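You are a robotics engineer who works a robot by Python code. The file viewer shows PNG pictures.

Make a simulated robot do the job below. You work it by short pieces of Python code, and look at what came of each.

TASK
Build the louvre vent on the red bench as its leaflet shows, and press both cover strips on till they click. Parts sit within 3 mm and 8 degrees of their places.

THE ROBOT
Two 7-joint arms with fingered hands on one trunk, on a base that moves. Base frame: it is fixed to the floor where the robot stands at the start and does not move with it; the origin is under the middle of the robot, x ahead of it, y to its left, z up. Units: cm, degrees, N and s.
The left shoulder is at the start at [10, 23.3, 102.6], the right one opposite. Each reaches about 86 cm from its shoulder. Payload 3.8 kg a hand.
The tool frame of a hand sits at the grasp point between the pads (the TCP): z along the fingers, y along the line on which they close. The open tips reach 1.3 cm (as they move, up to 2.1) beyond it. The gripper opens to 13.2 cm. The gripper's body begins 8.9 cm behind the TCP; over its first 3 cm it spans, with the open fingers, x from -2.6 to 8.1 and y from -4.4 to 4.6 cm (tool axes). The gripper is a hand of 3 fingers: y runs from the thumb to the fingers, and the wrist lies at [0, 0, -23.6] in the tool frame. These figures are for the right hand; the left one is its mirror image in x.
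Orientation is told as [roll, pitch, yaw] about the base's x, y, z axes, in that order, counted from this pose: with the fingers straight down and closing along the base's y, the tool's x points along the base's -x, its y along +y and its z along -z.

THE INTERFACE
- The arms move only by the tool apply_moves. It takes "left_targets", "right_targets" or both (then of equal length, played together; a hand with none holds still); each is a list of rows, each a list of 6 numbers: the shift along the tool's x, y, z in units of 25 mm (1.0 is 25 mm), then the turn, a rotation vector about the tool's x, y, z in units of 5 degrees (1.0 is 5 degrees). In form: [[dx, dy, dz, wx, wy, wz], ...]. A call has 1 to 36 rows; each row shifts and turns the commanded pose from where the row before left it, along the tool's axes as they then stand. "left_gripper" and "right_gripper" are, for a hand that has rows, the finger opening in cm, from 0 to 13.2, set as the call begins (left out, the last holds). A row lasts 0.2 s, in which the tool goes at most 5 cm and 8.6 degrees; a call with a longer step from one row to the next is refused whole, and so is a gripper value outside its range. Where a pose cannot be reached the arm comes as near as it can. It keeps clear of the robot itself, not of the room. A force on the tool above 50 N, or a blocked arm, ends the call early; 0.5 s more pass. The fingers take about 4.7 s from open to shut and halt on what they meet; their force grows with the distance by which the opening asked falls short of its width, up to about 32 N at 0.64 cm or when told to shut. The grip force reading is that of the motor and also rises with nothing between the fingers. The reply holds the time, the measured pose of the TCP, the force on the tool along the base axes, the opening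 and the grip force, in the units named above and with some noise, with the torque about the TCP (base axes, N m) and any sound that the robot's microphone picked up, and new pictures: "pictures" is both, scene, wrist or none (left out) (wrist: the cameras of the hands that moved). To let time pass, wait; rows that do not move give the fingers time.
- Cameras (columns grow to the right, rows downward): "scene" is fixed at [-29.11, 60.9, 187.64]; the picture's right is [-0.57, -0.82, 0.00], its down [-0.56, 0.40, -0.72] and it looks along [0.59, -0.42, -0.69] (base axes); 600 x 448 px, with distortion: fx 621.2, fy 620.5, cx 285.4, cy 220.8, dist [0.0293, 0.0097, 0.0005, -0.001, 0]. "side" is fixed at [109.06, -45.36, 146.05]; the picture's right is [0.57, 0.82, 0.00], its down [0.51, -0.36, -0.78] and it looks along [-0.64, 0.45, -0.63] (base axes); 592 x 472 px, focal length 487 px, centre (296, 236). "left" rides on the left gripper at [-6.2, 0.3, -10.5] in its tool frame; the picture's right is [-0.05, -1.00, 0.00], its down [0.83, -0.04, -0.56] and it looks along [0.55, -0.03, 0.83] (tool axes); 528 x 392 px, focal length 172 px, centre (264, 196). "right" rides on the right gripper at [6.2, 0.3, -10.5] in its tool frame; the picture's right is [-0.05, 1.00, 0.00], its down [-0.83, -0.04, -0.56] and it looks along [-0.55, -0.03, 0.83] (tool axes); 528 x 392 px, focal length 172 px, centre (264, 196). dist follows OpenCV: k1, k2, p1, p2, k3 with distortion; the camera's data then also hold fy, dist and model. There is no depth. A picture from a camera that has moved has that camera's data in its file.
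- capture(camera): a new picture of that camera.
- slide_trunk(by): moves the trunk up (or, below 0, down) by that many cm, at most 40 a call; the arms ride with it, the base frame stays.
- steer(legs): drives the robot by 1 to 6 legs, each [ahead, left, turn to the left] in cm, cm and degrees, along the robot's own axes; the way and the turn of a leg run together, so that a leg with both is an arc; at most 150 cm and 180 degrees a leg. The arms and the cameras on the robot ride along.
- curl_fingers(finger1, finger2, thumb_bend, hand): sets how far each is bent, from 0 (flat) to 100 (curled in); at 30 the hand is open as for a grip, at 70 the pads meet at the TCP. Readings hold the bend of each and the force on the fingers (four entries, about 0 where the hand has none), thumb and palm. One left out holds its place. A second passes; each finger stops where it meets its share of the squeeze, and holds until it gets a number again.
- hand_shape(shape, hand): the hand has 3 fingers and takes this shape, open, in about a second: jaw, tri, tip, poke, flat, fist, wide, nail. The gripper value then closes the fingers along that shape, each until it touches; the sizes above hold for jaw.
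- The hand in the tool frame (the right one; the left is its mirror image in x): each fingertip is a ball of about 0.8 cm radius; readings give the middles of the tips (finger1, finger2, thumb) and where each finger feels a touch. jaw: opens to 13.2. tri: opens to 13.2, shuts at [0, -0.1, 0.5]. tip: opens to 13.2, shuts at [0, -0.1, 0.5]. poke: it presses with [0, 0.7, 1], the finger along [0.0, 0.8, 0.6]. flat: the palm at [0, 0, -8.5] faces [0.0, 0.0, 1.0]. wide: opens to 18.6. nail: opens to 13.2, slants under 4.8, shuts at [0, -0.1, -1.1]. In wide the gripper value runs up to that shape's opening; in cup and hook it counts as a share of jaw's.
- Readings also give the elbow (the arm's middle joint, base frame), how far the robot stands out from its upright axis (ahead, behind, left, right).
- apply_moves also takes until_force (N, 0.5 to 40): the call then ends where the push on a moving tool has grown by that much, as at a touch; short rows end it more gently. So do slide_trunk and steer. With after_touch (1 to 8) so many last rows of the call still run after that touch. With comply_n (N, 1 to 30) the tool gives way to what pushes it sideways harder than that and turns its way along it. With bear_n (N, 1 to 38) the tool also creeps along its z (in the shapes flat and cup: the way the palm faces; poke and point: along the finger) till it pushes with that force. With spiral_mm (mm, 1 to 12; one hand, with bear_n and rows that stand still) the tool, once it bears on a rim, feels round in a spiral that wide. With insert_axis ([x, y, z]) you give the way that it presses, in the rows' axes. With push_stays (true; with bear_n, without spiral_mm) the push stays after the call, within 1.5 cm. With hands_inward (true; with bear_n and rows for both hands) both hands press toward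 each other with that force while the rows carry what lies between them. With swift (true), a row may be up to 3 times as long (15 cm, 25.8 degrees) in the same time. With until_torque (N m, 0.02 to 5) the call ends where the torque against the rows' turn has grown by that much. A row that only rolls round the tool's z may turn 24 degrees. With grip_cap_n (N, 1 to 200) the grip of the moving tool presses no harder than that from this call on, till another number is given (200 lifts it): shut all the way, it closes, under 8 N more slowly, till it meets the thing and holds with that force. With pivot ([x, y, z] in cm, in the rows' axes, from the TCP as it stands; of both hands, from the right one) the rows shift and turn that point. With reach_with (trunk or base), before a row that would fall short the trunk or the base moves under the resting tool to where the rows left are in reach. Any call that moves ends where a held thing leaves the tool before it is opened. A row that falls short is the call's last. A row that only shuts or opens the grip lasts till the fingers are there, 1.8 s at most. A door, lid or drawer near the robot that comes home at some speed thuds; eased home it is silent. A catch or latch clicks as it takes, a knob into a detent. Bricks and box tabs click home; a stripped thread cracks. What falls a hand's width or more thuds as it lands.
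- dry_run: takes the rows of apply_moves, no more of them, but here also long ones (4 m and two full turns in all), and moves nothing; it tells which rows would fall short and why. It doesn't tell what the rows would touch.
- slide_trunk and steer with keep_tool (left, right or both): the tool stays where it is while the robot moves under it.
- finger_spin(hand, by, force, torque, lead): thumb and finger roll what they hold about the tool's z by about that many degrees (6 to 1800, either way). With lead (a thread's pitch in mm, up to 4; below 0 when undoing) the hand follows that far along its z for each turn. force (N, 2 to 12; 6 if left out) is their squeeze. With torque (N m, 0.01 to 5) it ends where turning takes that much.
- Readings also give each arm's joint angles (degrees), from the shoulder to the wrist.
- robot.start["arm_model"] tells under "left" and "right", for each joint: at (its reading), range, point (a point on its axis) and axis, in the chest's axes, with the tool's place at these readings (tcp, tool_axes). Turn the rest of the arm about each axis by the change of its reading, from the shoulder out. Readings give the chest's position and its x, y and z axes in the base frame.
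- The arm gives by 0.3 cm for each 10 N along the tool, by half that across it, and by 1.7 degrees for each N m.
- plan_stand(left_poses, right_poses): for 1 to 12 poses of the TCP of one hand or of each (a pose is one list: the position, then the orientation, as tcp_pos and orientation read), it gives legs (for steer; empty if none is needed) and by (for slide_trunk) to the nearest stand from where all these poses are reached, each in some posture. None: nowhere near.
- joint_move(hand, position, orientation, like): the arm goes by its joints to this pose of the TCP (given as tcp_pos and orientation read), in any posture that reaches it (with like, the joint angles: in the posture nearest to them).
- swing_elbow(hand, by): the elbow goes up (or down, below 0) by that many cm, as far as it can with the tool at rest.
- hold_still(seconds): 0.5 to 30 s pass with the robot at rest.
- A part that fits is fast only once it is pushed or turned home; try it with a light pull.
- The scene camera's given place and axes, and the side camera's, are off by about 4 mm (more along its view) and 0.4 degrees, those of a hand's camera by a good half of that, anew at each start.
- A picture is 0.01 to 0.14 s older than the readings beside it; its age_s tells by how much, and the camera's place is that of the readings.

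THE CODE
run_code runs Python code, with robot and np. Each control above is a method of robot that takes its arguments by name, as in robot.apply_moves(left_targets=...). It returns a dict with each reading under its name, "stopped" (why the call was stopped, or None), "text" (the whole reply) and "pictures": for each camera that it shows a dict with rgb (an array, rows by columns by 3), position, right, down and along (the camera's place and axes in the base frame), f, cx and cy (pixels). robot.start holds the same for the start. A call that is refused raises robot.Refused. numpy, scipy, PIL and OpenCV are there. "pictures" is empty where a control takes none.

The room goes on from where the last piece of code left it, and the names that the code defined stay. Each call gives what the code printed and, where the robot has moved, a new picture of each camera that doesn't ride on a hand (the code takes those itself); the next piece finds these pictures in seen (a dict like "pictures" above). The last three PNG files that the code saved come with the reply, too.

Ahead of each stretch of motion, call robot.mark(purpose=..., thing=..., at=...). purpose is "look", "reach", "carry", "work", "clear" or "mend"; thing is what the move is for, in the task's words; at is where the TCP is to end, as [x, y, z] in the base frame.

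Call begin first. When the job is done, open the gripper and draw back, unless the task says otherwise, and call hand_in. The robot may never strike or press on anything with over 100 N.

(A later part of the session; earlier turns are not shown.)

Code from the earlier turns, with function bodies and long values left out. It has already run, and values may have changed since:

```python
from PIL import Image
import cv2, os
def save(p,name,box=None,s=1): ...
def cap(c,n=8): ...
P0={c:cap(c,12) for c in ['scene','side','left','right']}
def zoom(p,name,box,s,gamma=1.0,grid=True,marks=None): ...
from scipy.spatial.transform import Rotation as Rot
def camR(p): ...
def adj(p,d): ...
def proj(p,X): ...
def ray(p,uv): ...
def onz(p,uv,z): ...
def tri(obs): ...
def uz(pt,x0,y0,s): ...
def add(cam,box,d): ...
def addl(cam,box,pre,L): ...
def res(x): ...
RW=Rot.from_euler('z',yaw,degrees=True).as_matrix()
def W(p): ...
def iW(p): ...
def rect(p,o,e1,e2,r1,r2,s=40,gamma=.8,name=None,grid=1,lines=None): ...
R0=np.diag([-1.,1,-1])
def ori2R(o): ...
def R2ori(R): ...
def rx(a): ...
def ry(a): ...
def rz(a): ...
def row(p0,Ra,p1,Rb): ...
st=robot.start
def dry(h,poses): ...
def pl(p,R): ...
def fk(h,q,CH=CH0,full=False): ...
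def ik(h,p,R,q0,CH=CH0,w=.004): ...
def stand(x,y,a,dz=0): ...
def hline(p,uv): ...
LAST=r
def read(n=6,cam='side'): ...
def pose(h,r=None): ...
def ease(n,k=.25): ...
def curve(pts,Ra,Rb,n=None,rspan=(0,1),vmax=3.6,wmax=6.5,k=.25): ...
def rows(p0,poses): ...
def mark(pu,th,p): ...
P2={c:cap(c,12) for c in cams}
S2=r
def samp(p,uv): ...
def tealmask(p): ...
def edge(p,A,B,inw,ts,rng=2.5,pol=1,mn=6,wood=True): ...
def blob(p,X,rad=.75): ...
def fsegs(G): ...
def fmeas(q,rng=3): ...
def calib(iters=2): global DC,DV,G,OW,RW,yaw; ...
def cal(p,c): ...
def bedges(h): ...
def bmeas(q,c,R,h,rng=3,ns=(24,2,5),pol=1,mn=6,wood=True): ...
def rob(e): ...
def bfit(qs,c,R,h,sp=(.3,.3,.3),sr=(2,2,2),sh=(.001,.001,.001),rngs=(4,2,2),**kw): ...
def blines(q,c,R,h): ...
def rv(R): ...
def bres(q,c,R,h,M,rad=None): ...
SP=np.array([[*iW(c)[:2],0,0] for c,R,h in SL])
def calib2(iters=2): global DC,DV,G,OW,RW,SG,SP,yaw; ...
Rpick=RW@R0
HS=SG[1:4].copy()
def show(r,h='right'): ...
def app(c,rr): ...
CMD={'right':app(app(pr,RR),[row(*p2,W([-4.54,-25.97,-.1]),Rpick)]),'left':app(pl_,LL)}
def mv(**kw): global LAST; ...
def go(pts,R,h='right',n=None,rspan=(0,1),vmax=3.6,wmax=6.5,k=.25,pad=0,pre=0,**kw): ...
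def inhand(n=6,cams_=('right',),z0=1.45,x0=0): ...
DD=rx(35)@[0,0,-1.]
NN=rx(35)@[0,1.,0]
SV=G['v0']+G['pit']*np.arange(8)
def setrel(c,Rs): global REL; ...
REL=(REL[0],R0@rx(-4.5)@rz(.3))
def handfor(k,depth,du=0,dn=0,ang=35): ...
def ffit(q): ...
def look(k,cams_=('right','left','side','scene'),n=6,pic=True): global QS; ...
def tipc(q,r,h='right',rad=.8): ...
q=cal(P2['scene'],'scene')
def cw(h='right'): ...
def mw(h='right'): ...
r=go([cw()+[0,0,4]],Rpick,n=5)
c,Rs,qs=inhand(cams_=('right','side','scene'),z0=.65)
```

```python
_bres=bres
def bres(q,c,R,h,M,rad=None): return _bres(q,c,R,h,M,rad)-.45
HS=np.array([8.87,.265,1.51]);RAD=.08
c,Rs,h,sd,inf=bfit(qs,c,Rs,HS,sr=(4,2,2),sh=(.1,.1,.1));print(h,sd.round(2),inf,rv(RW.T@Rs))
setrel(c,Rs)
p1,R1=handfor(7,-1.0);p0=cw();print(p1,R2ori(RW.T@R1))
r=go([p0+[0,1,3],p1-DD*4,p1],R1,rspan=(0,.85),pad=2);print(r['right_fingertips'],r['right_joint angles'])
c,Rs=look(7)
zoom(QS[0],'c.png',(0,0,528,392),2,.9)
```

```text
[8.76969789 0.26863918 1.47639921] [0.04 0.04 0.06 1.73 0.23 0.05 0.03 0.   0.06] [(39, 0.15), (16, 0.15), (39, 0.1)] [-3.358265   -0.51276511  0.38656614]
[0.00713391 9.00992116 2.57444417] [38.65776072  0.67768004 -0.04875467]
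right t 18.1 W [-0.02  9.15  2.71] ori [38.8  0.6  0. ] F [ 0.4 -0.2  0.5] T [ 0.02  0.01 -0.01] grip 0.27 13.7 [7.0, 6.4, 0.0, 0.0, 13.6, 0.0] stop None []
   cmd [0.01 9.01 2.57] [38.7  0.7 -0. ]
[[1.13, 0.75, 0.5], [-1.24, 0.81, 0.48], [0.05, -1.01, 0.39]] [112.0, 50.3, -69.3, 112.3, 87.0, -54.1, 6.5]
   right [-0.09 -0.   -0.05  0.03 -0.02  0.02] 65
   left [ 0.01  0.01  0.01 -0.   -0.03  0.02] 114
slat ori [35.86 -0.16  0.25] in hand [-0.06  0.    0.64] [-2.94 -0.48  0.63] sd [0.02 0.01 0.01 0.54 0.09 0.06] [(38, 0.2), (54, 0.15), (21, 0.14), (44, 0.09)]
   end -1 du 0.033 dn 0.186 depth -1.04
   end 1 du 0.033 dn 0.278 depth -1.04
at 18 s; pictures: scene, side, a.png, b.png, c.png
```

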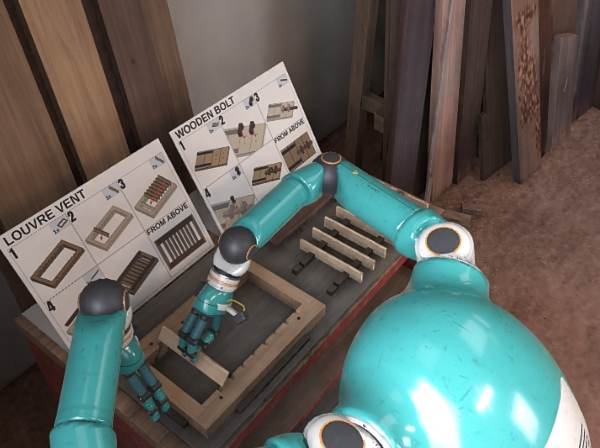

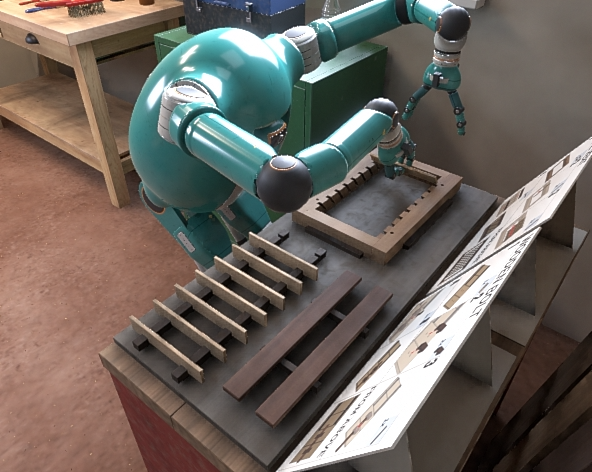

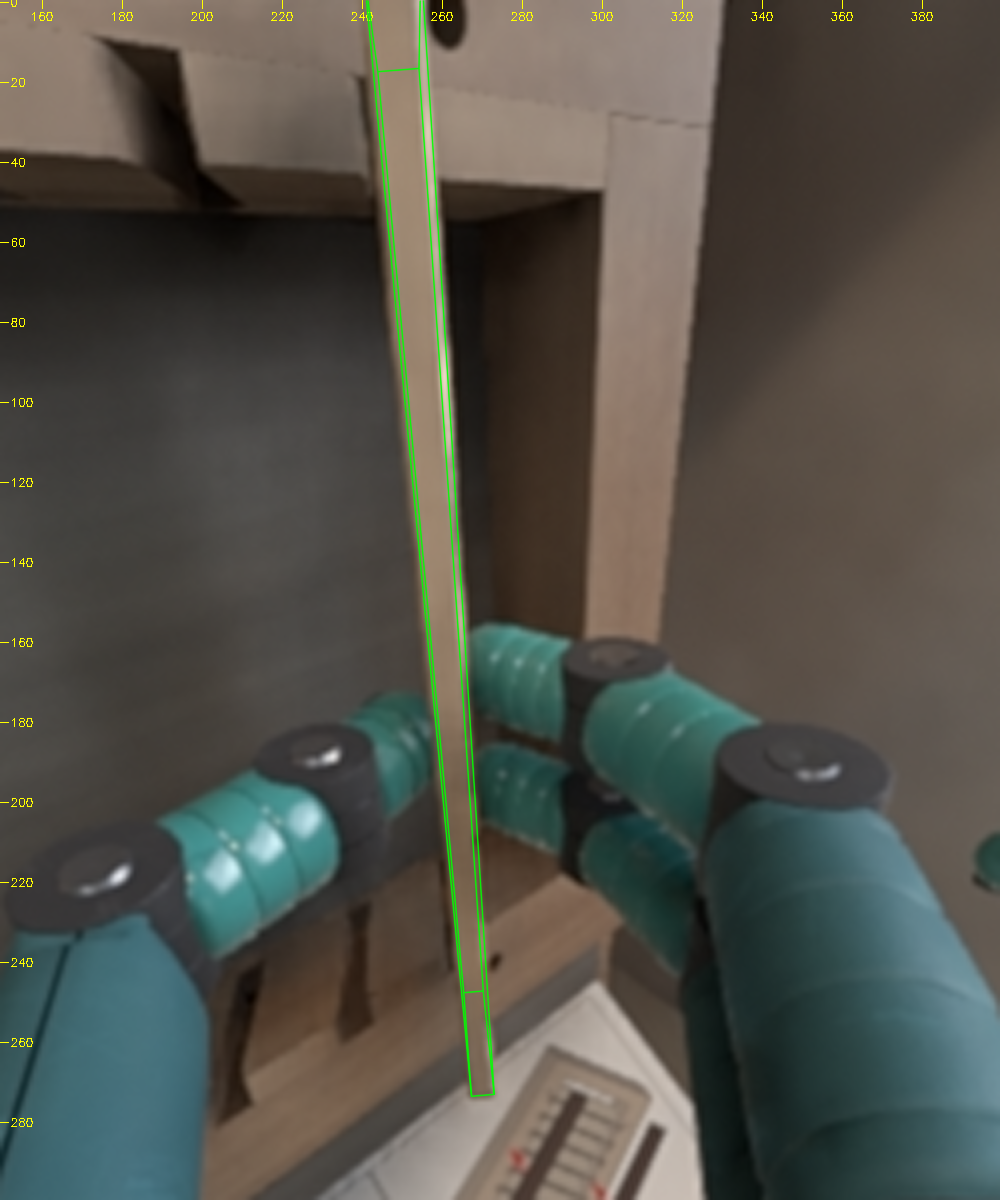

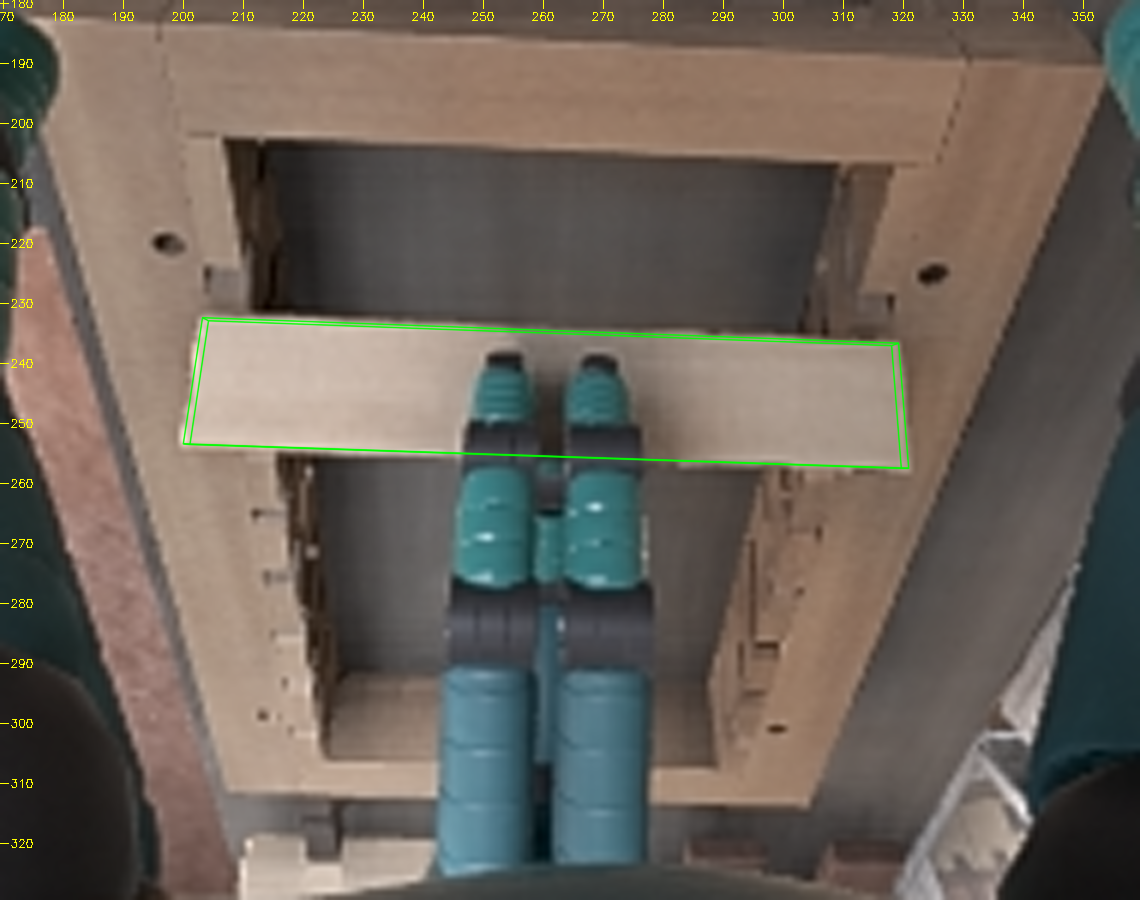

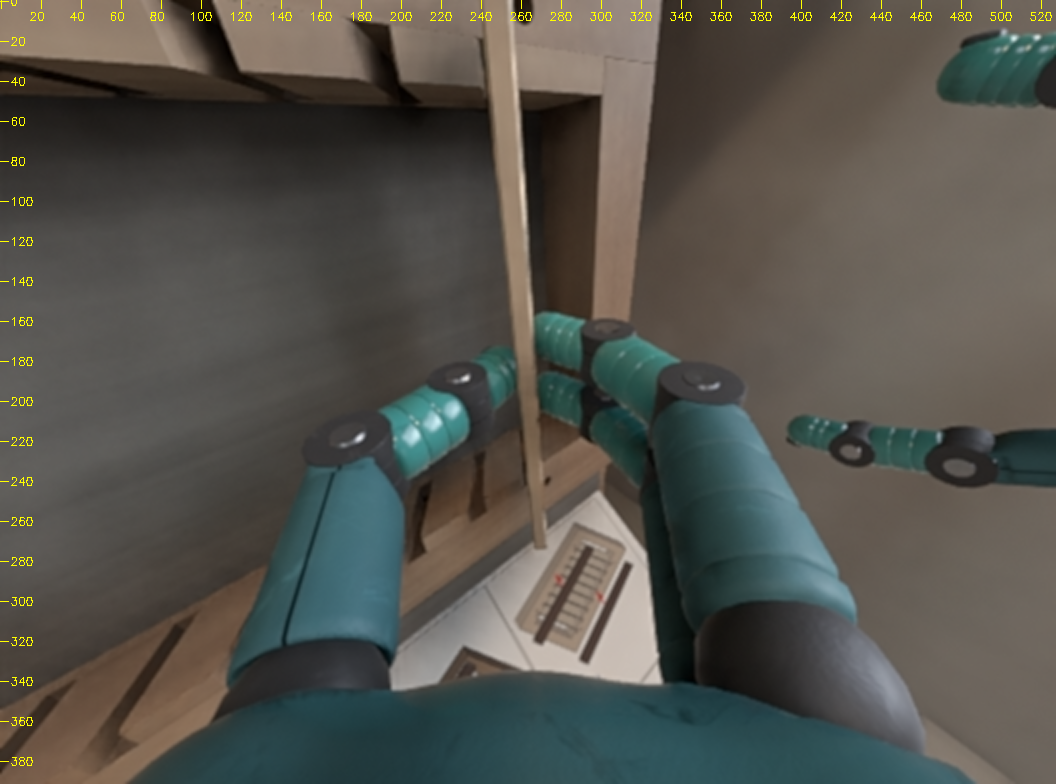

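```python
def insert(k,c,Rs,depth=3.2,F=5,ang=35):
    setrel(c,Rs);pm,Rm=pose('right');pc,Rc=CMD['right']
    def T(d,dn):
        p,R=handfor(k,d,0,dn,ang);return W(p)+(pc-pm),Rc@Rm.T@R
    ds=[(-.65,.04),(-.25,.03),(.25,0)]+[(d,0) for d in np.linspace(.25,depth,int(np.ceil((depth-.25)/.5))+1)[1:]]
    return mv(right_targets=rows(CMD['right'],[T(*d) for d in ds]),until_force=F)
r=insert(7,c,Rs)
c,Rs=look(7)
```

```text
right t 20.3 W [-0.01 11.47 -0.76] ori [38.3  0.7 -0.5] F [-0.6  1.6  2. ] T [0.   0.04 0.02] grip 0.2 13.9 [7.8, 6.6, 0.0, 0.0, 12.1, 0.0] stop None []
   cmd [-0.03 11.28 -1.01] [37.8  0.8 -0.3]
   right [ 0.   -0.02 -0.07  0.03 -0.    0.03] 40
   left [ 0.   -0.01  0.02 -0.   -0.03  0.01] 109
slat ori [33.6  -0.12 -0.27] in hand [-0.19 -0.22  0.79] [-4.7  -0.55  0.63] sd [0.04 0.01 0.01 0.21 0.11 0.05] [(52, 0.2), (38, 0.18), (11, 0.13), (28, 0.15)]
   end -1 du 0.181 dn -0.107 depth 3.34
   end 1 du 0.180 dn -0.154 depth 3.27
at 20 s; pictures: scene, side, a.png, b.png
```

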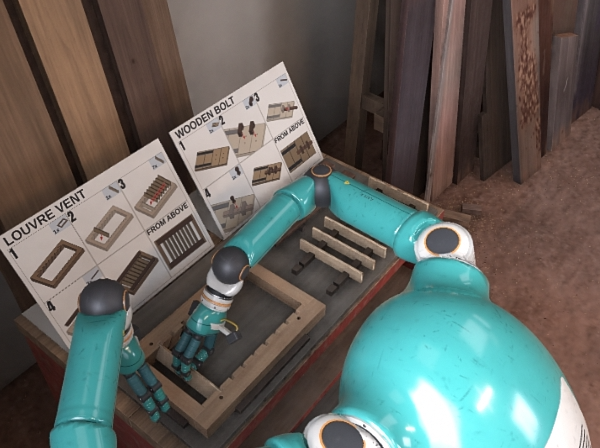

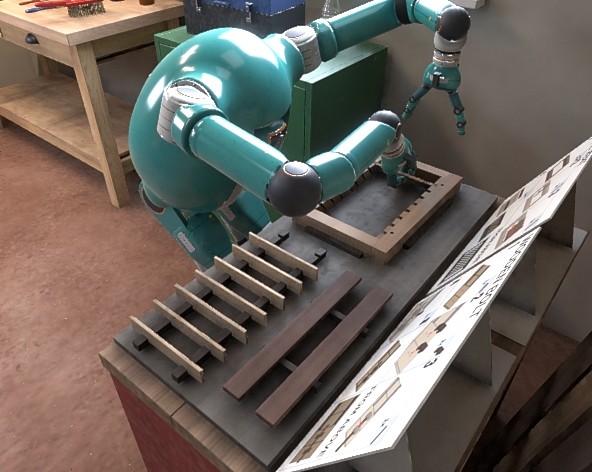

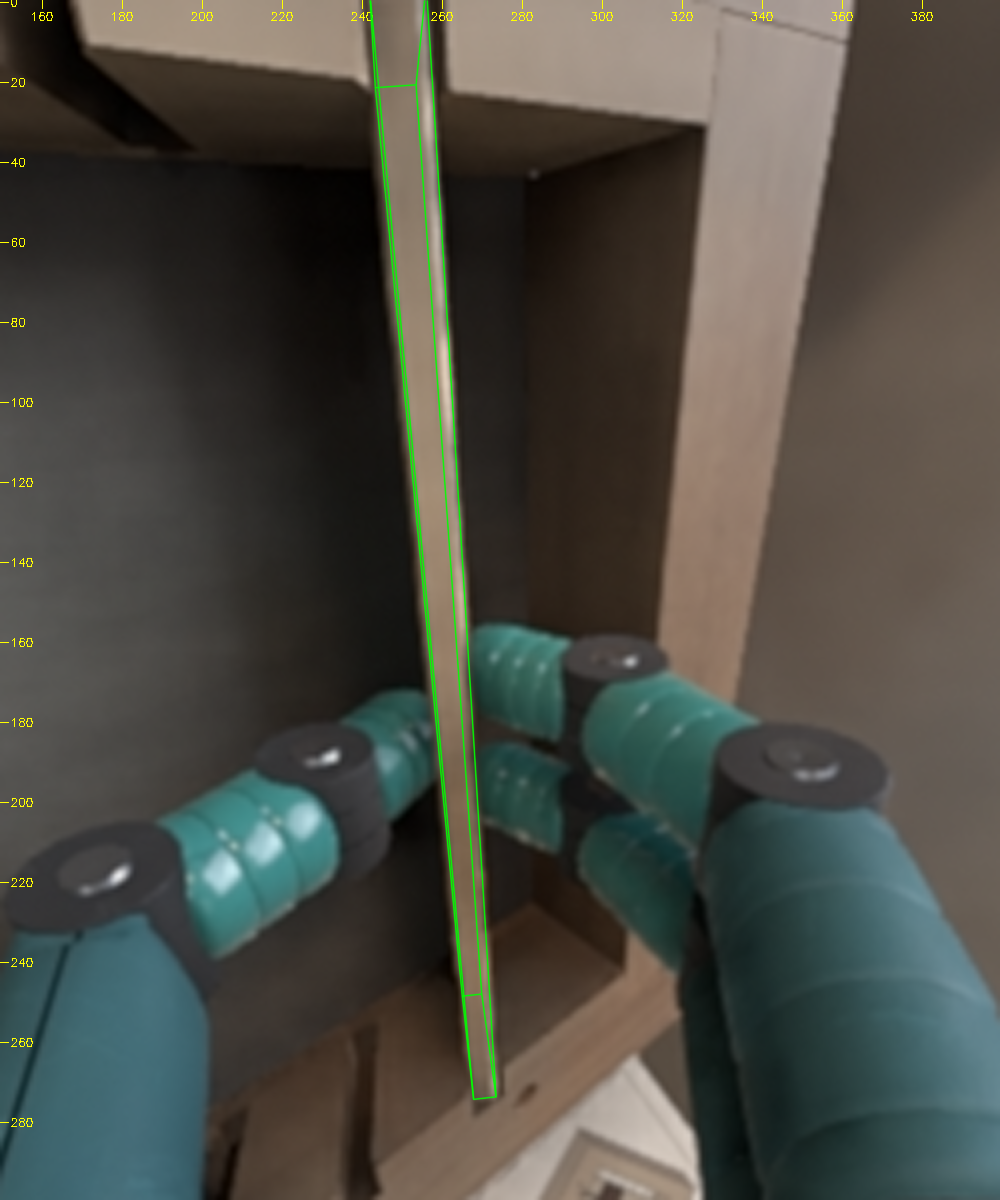

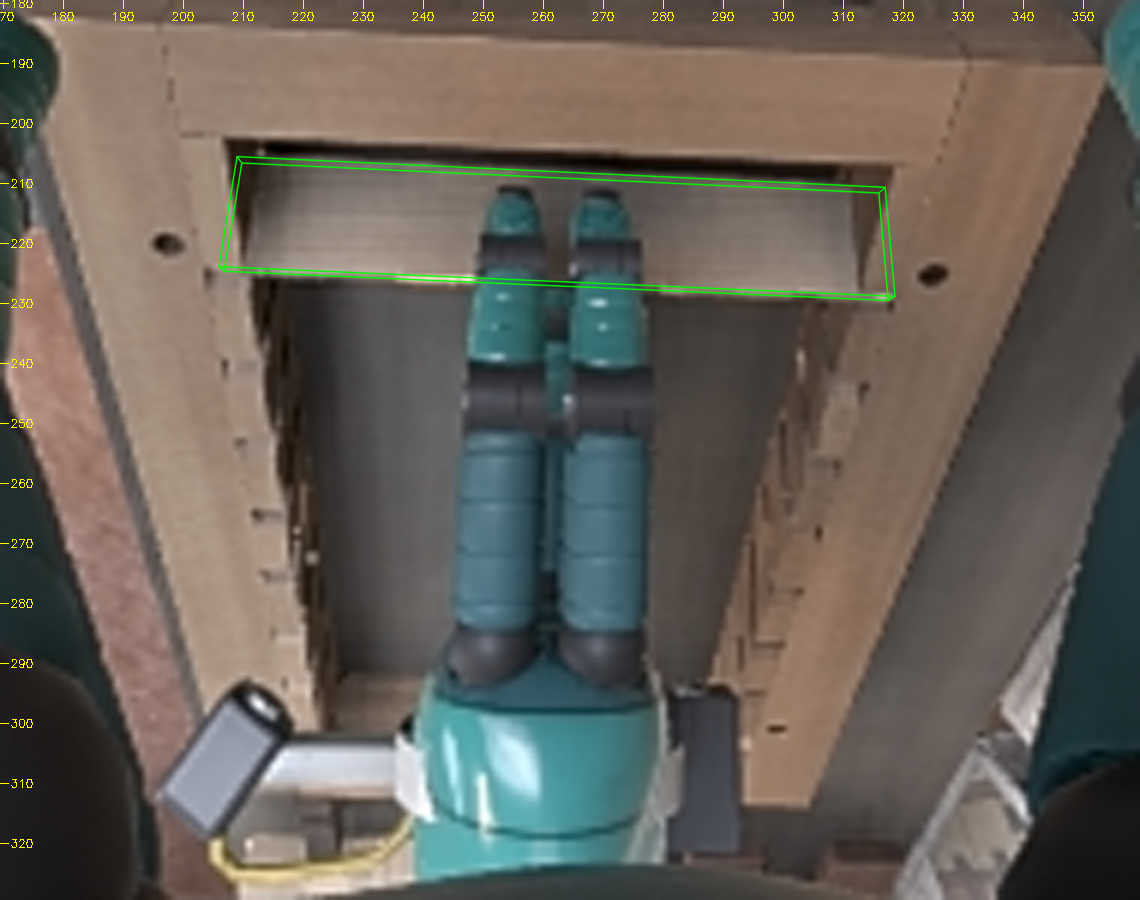

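```python
NAMES=['first','second','third','fourth','fifth','sixth','seventh','eighth']
OFF=np.array([-.05,.16,.03])
def release(i):
    p=cw()+NN*.15-DD*4.2
    mark('clear',NAMES[i]+' slat',p)
    return go([cw()+NN*.2-DD*.4,p],CMD['right'][1],n=4,pre=3,right_gripper=2.0)
def reach(i,z=-.75):
    t=np.array([SP[i,0],SP[i,1]+.05,z]);mark('reach',NAMES[i]+' slat',t);t=t-OFF
    p=cw()
    return go([p-DD*3,[t[0],t[1],7],[t[0],t[1],2.5],t],Rpick,rspan=(0,.8),k=.3,pad=1)
def seat(k,q=None):
    q=q or ffit(cal(cap('left',4),'left'))[0];out=[]
    for s in(-1,1):
        A=W(np.array([s*4,SV[k],0])+DD*.3-NN*.3);B=A+RW[:,0]*s*3
        E=edge(q,A,B,RW@DD,np.linspace(0,1,8),4);ds=[]
        for t,uv,n in E:
            o=iW(q['position'])-[0,SV[k],0];d=ray(q,uv+.45*n)@RW;x=o+d*(-.2-o@NN)/(d@NN);ds.append(x@DD)
        out.append(round(float(np.median(ds)),2) if ds else None)
    return out
release(0);print(seat(7));zoom(cap('right',4),'a.png',(0,0,528,392),2,.8)
reach(1);zoom(cap('right',4),'b.png',(100,0,428,300),2,.8)
zoom(cap('side',4),'c.png',(280,135,480,285),5,.8)
```

```text
right t 23.0 W [-0.17  9.03  2.75] ori [38.2  0.7 -0.5] F [-0.1 -0.7  0.5] T [0.01 0.01 0.01] grip 2.03 0.0 [0.1, 0.0, 0.1, 0.0, 0.0, 0.0] stop None []
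   cmd [-0.03  8.99  2.51] [37.8  0.8 -0.3]
[0.46, 0.49]
right t 27.2 W [ -4.68 -31.09  -0.67] ori [ 0.3  0.1 -0.1] F [ 0.6 -0.1 -0.1] T [-0.03  0.01  0.01] grip 2.02 0.0 [0.1, 0.0, 0.0, 0.0, 0.0, 0.1] stop None []
   cmd [ -4.49 -31.14  -0.78] [-0.  0. -0.]
at 27 s; pictures: scene, side, a.png, b.png, c.png
```

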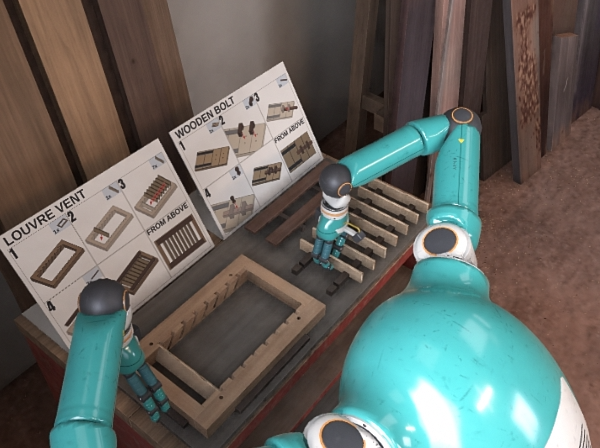

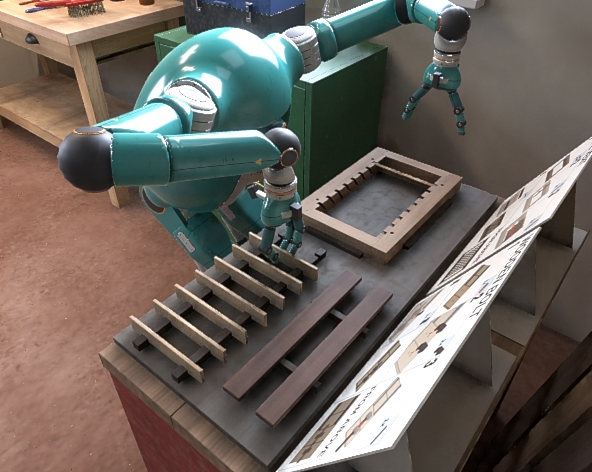

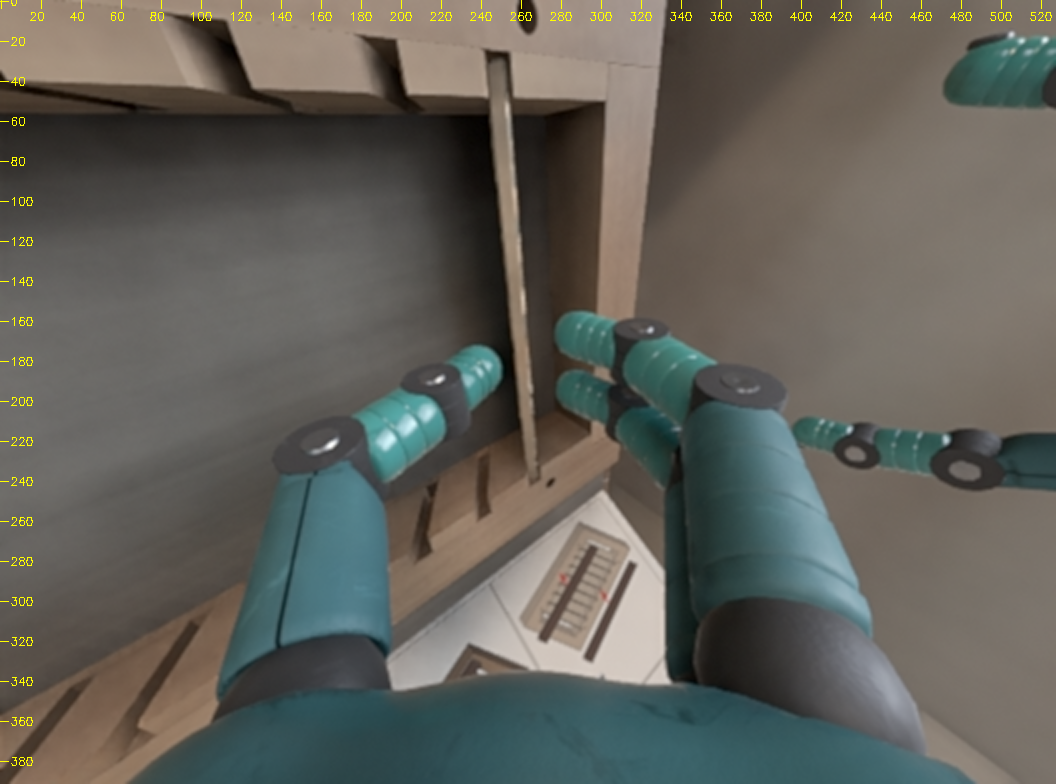

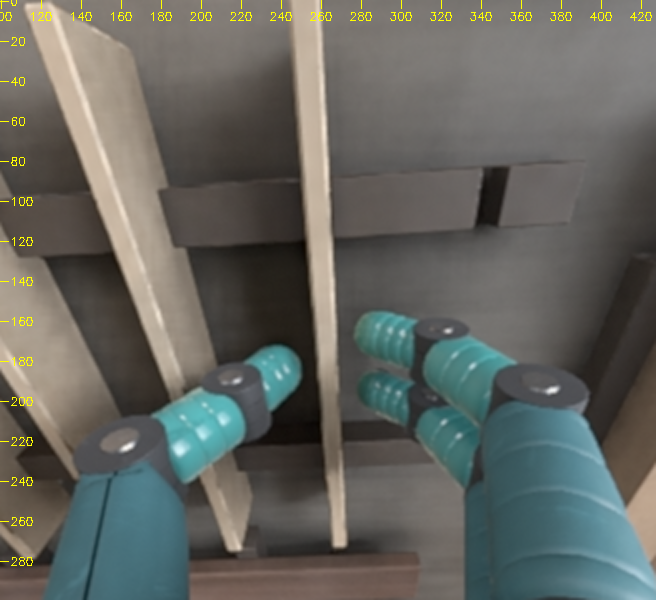

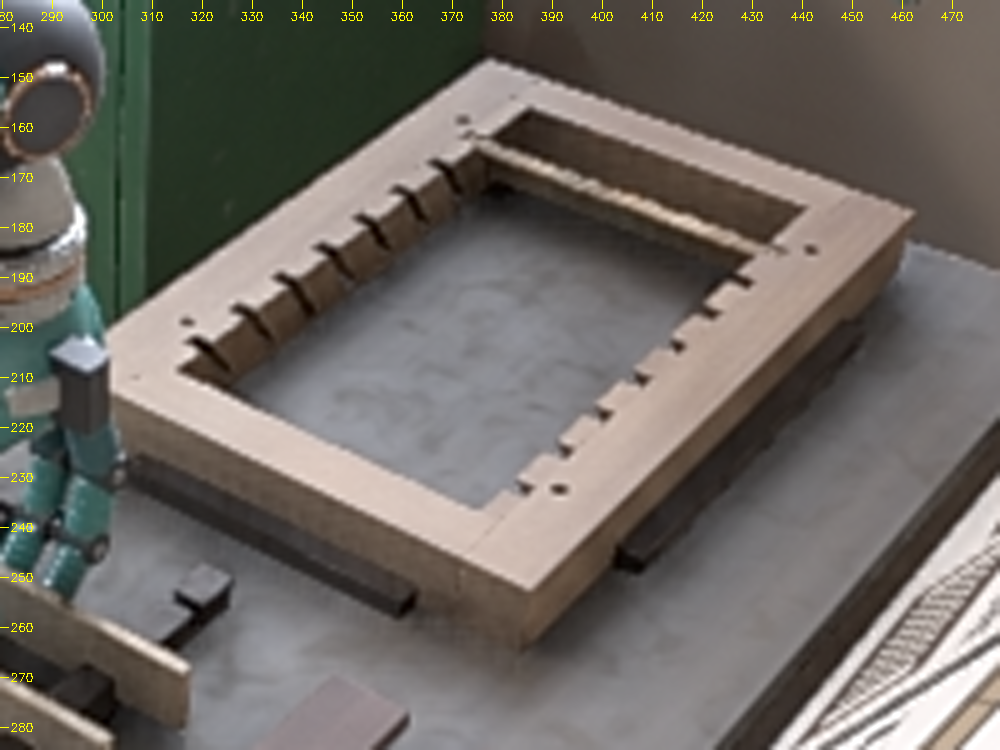

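```python
def grip(i,F=14):
    global REL
    dv=SP[i,1]+.03-mw()[1]
    if abs(dv)<.1:dv=0
    r=go([cw()+[0,dv,0]],CMD['right'][1],n=1,pad=3,right_gripper=0,grip_cap_n=F)
    m=mw();c,Rs,qs=inhand(4,('right','side','scene'),z0=m[2]+1.45,x0=m[0]-SP[i,0])
    REL=(np.array([m[0]-SP[i,0],-.05,m[2]+1.46]),R0@Rot.from_rotvec(np.radians([-2.8,-.4,.5])).as_matrix())
    return r
def carry(i,k,depth=-1.0,ang=35):
    mark('carry',NAMES[i]+' slat',handfor(k,3.2)[0])
    p1,R1=handfor(k,depth,ang=ang);p1=p1-[0,.12,.12];p0=cw();Ra=CMD['right'][1]
    up=[(W(p0+[0,0,z]),Ra) for z in(.3,1.0,2.0)]
    pts=np.array([W(p) for p in[p0+[0,0,2],p0+[0,0,7],(p0+p1)/2*[1,1,0]+[0,-1,6.3],p1-DD*3.5,p1]])
    cv=curve(pts,Ra,R1,400,(.05,.88),k=1e-6);Ls=sum(np.linalg.norm(cv[j+1][0]-cv[j][0]) for j in range(399))
    for n in range(6,30):
        v=np.minimum(3.6,np.minimum(1.6+.9*np.arange(n),.5+1.0*np.arange(n)[::-1]))
        if v.sum()>=Ls:
            f=np.cumsum(v)/v.sum();ps=up+[cv[max(0,int(round(x*400))-1)] for x in f];rr=rows(CMD['right'],ps)
            if max(np.linalg.norm(w[3:]) for w in rr)*5<7.5:break
    return mv(right_targets=rr+[[0]*6])
grip(1);r=carry(1,6)
if not r['stopped']: c,Rs=look(6)
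```

```text
right t 29.2 W [ -4.62 -30.98  -0.77] ori [0.3 0.1 0. ] F [ 0.  -0.3 -1.3] T [-0.02 -0.02  0.03] grip 0.28 13.5 [5.9, 6.7, 0.0, 0.0, 11.2, 0.1] stop None []
   cmd [ -4.49 -31.14  -0.78] [-0.  0. -0.]
slat W [ -4.54 -31.01  -1.37] [ 0.39  0.88 -0.02] in hand [-0.07 -0.04  0.59] [ 0.09  0.78 -0.07] sd [0.03 0.01 0.03 0.21 0.24 0.05] [(48, 0.16), (18, 0.19), (37, 0.15)]
right t 33.1 W [-0.14  5.61  2.54] ori [38.   0.5 -0.4] F [ 0.2  0.  -0.5] T [-0.01  0.01  0.  ] grip 0.28 13.9 [6.0, 6.6, 0.0, 0.0, 12.7, 0.0] stop None []
   cmd [-0.08  5.49  2.51] [37.8  0.6 -0.2]
   right [-0.01 -0.04 -0.11  0.02 -0.07  0.02] 76
   left [ 0.01  0.    0.02 -0.01 -0.04  0.02] 119
slat ori [35.34  1.55 -0.4 ] in hand [-0.01 -0.17  0.65] [-2.66  0.81 -0.66] sd [0.02 0.01 0.01 0.54 0.1  0.06] [(39, 0.23), (52, 0.13), (15, 0.15), (46, 0.12)]
   end -1 du -0.162 dn 0.024 depth -1.12
   end 1 du -0.169 dn -0.352 depth -0.80
at 33 s; pictures: scene, side, a.png, b.png
```

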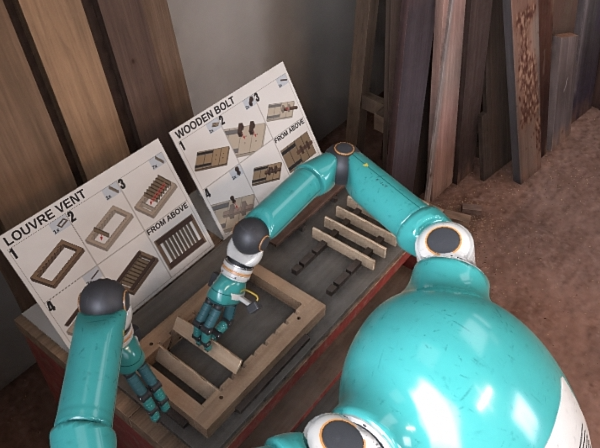

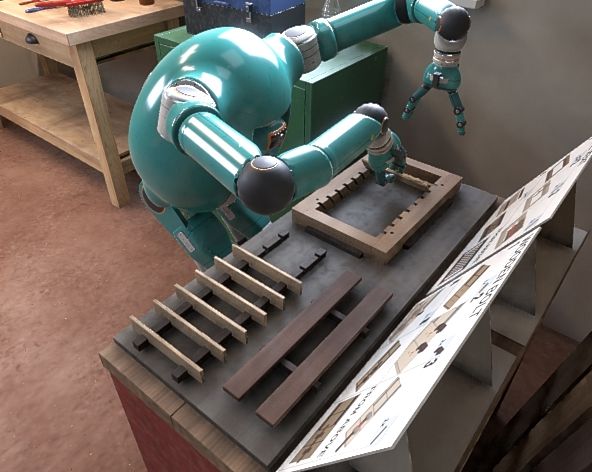

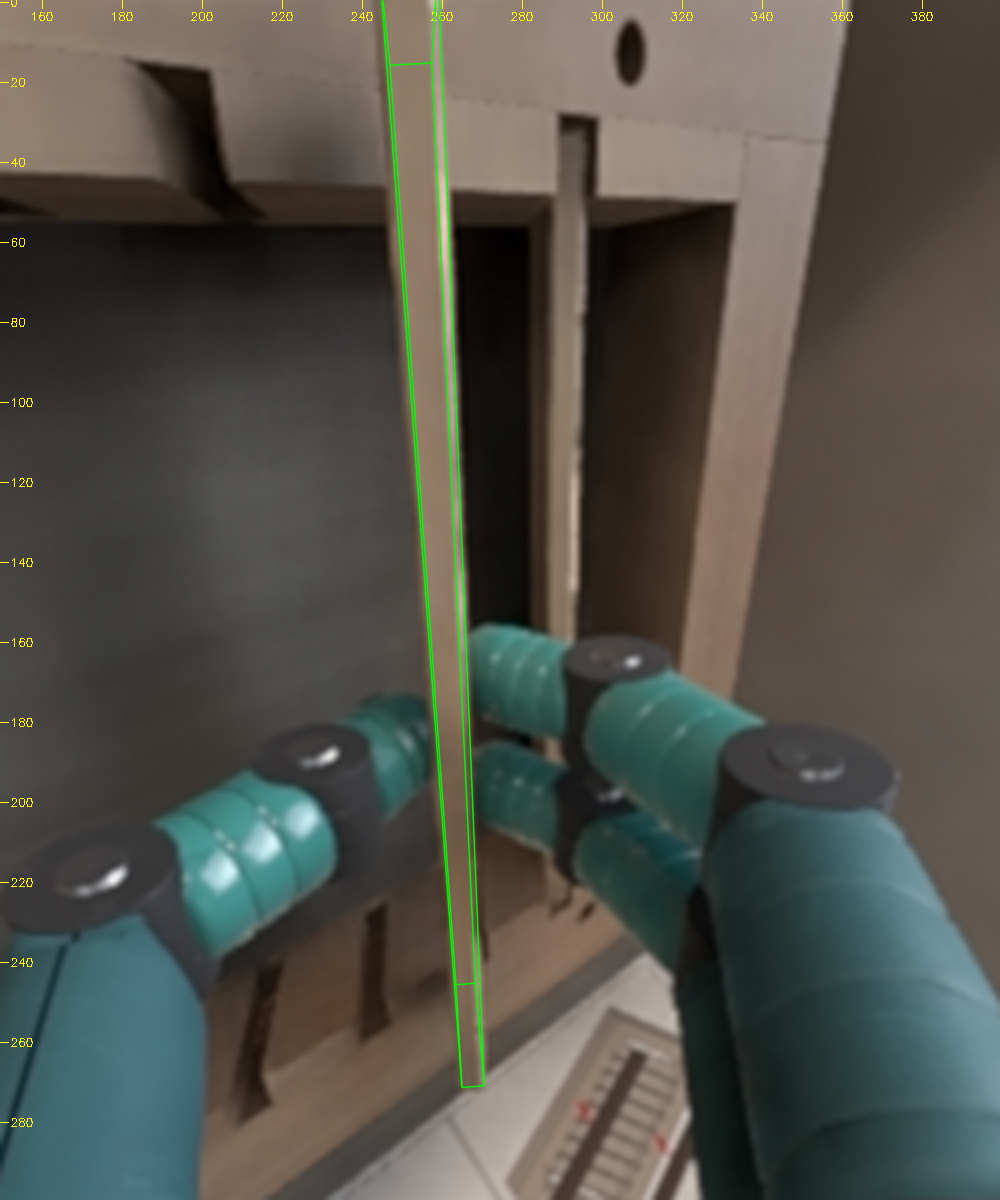

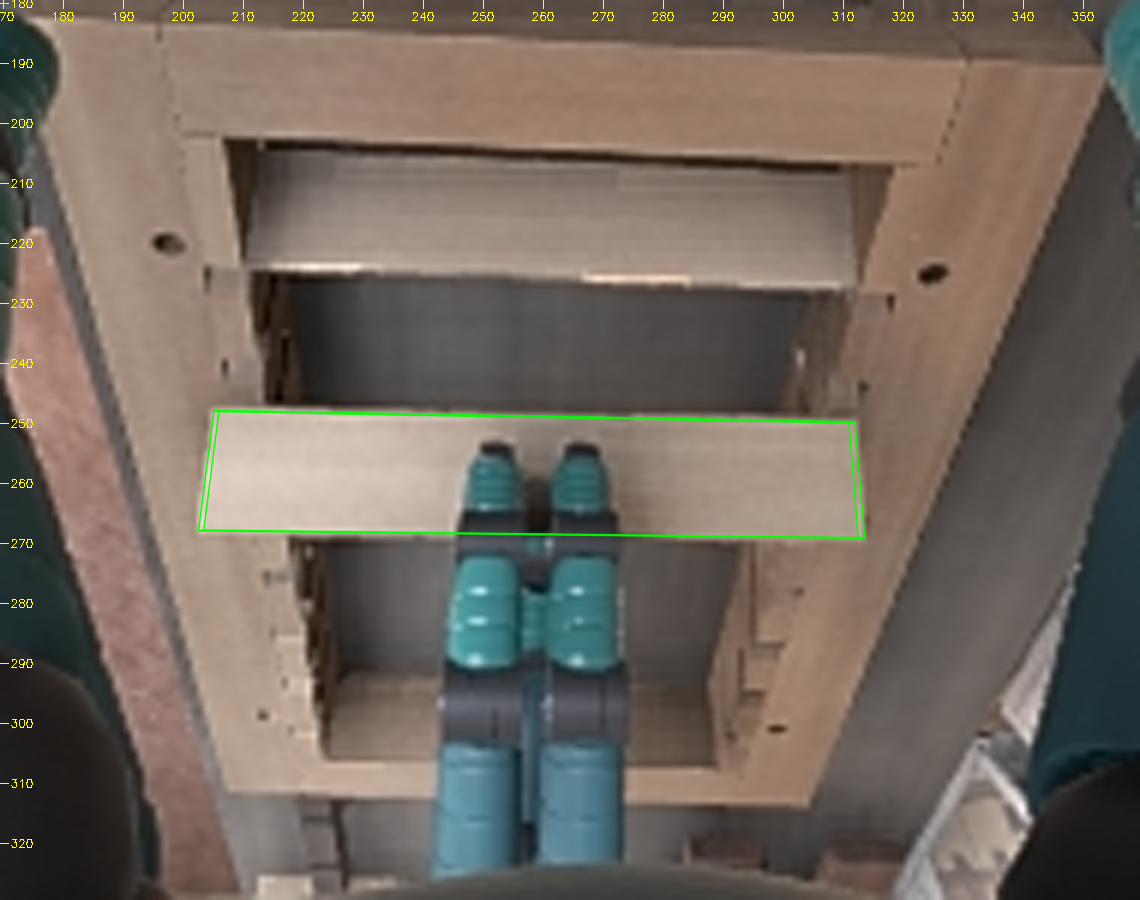

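```python
def insert(k,c,Rs,depth=3.2,F=5,ang=35):
    setrel(c,Rs);pm,Rm=pose('right');pc,Rc=CMD['right']
    def T(d,dn):
        p,R=handfor(k,d,0,dn,ang);return W(p)+(pc-pm),Rc@Rm.T@R
    ds=[(-.85,.06),(-.6,.06),(-.25,.05),(.25,.03)]+[(d,.03) for d in np.linspace(.25,depth,int(np.ceil((depth-.25)/.5))+1)[1:]]
    return mv(right_targets=rows(CMD['right'],[T(*d) for d in ds]),until_force=F)
def est(k):
    p,R=pose('right');c=p+R@REL[0];Rs=R@REL[1]
    for s in(-1,1):
        e=iW(c+Rs@[s*HS[0],0,-HS[2]])-[s*HS[0],SV[k],0];print('   kin end',s,'du %.3f dn %.3f depth %.2f'%(e[0],e@NN,e@DD))
r=insert(6,c,Rs);est(6);print(seat(6))
zoom(cap('right',4),'a.png',(100,0,428,300),2,.8);zoom(cap('left',4),'b.png',(170,180,360,330),4,.9)
```

```text
right t 35.6 W [-0.07  8.19 -0.73] ori [37.5 -1.   0.1] F [ 1.  -1.5 -1. ] T [0.02 0.02 0.01] grip 0.28 14.1 [5.7, 7.0, 0.0, 0.0, 13.7, 0.0] stop None []
   cmd [ 0.05  8.04 -0.78] [37.5 -0.9  0.2]
   kin end -1 du -0.051 dn 0.049 depth 3.19
   kin end 1 du -0.051 dn 0.064 depth 3.22
[0.07, 0.0]
at 36 s; pictures: scene, side, a.png, b.png
```

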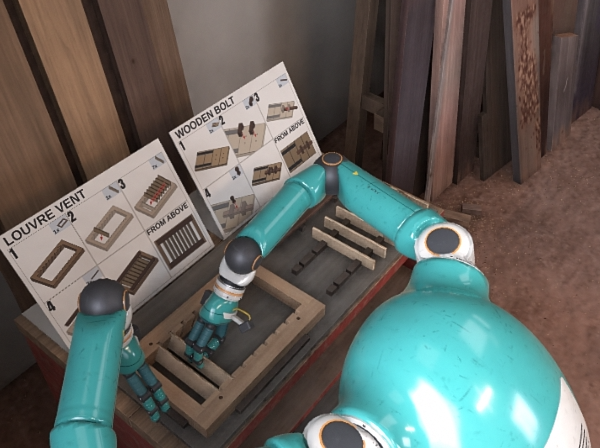

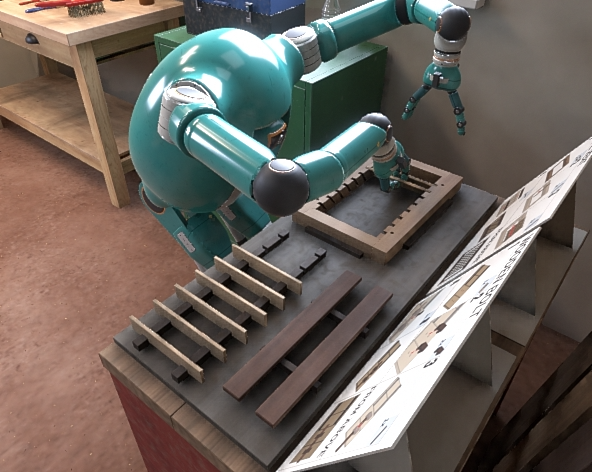

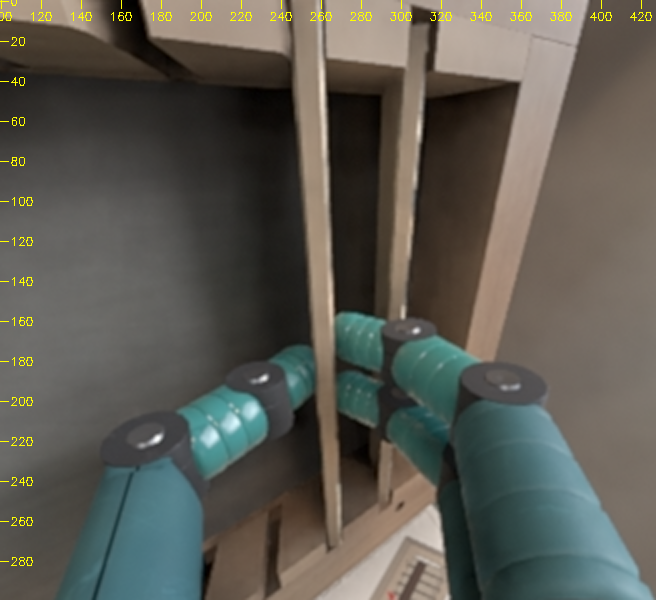

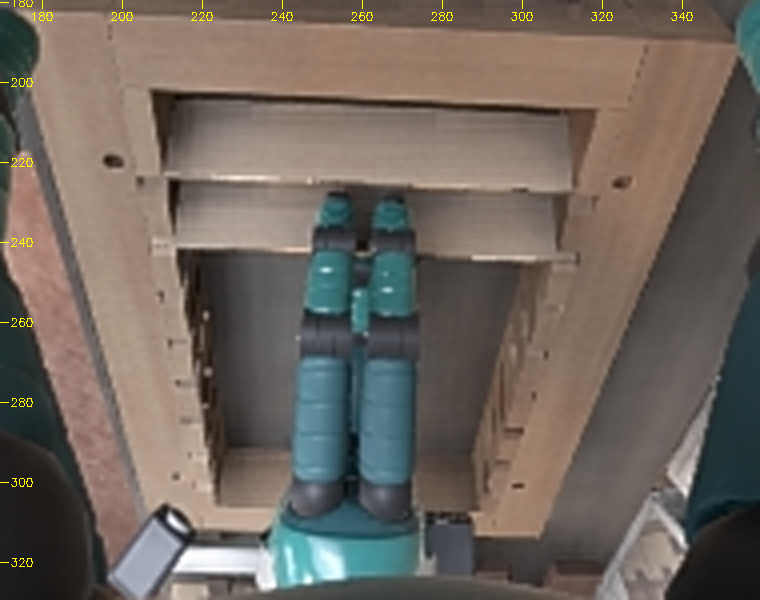

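```python
def release(i):
    p=cw()-DD*4.2
    mark('clear',NAMES[i]+' slat',p)
    return go([p],CMD['right'][1],n=4,pre=3,right_gripper=2.0)
def grip(i,F=14):
    global REL
    dv=SP[i,1]+.0-mw()[1]
    if abs(dv)<.12:dv=0
    r=go([cw()+[0,dv,0]],CMD['right'][1],n=1,pad=3,right_gripper=0,grip_cap_n=F)
    m=mw();c,Rs,qs=inhand(4,('right','side','scene'),z0=m[2]+1.45,x0=m[0]-SP[i,0])
    p,R=pose('right');a=rv((R@R0).T@Rs);t=R.T@(c-p)
    REL=(np.array([m[0]-SP[i,0]+.04,t[1]-.04,m[2]+1.44]),R0@Rot.from_rotvec(np.radians([-2.8,np.clip(a[1],-1.2,1.2),np.clip(a[2]*2,-1,1)])).as_matrix())
    return r
release(1);s=seat(6);print(s)
if min(s)>.3:
    reach(2);grip(2);r=carry(2,5)
    if not r['stopped']: c,Rs=look(5)
```

```text
right t 38.3 W [0.06 5.78 2.87] ori [37.6 -1.   0.1] F [ 0.5  0.7 -0.1] T [0.01 0.03 0.  ] grip 2.1 0.1 [0.0, 0.0, 0.0, 0.1, 0.0, 0.0] stop None []
   cmd [0.05 5.64 2.66] [37.5 -0.9  0.2]
[0.49, 0.51]
right t 42.8 W [ -4.61 -36.05  -0.89] ori [0.2 0.  0. ] F [ 0.1 -0.1 -0.3] T [-0.04  0.01  0.01] grip 2.1 0.1 [0.0, 0.1, 0.1, 0.0, 0.0, 0.0] stop None []
   cmd [ -4.49 -36.13  -0.78] [0. 0. 0.]
right t 44.8 W [ -4.61 -36.    -0.9 ] ori [0.3 0.  0. ] F [-0.5  0.9  0.2] T [0.01 0.02 0.01] grip 0.52 13.7 [6.5, 6.6, 0.1, 0.0, 11.5, 0.0] stop None []
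   cmd [ -4.49 -36.13  -0.78] [0. 0. 0.]
slat W [ -4.55 -36.07  -1.36] [0.47 0.14 0.02] in hand [-0.06 -0.06  0.46] [ 0.17  0.14 -0.02] sd [0.03 0.01 0.03 0.22 0.23 0.05] [(48, 0.23), (14, 0.12), (36, 0.1)]
right t 48.9 W [-0.18  2.28  2.6 ] ori [38.2 -0.1 -0.1] F [ 0.6  0.5 -1.1] T [ 0.01  0.03 -0.02] grip 0.53 14.0 [6.0, 6.1, 0.0, 0.0, 12.3, 0.1] stop None []
   cmd [-0.03  2.22  2.42] [37.8 -0.1 -0.1]
   right [ 0.13 -0.01 -0.11  0.04 -0.02 -0.01] 82
   left [-0.04  0.05  0.04 -0.   -0.05 -0.05] 123
slat ori [35.45  0.18 -0.04] in hand [ 0.01 -0.08  0.47] [-2.75  0.24 -0.15] sd [0.02 0.01 0.01 0.52 0.1  0.06] [(39, 0.18), (55, 0.12), (24, 0.22), (44, 0.28)]
   end -1 du -0.184 dn 0.040 depth -1.16
   end 1 du -0.184 dn -0.000 depth -1.12
at 49 s; pictures: scene, side, a.png, b.png
```

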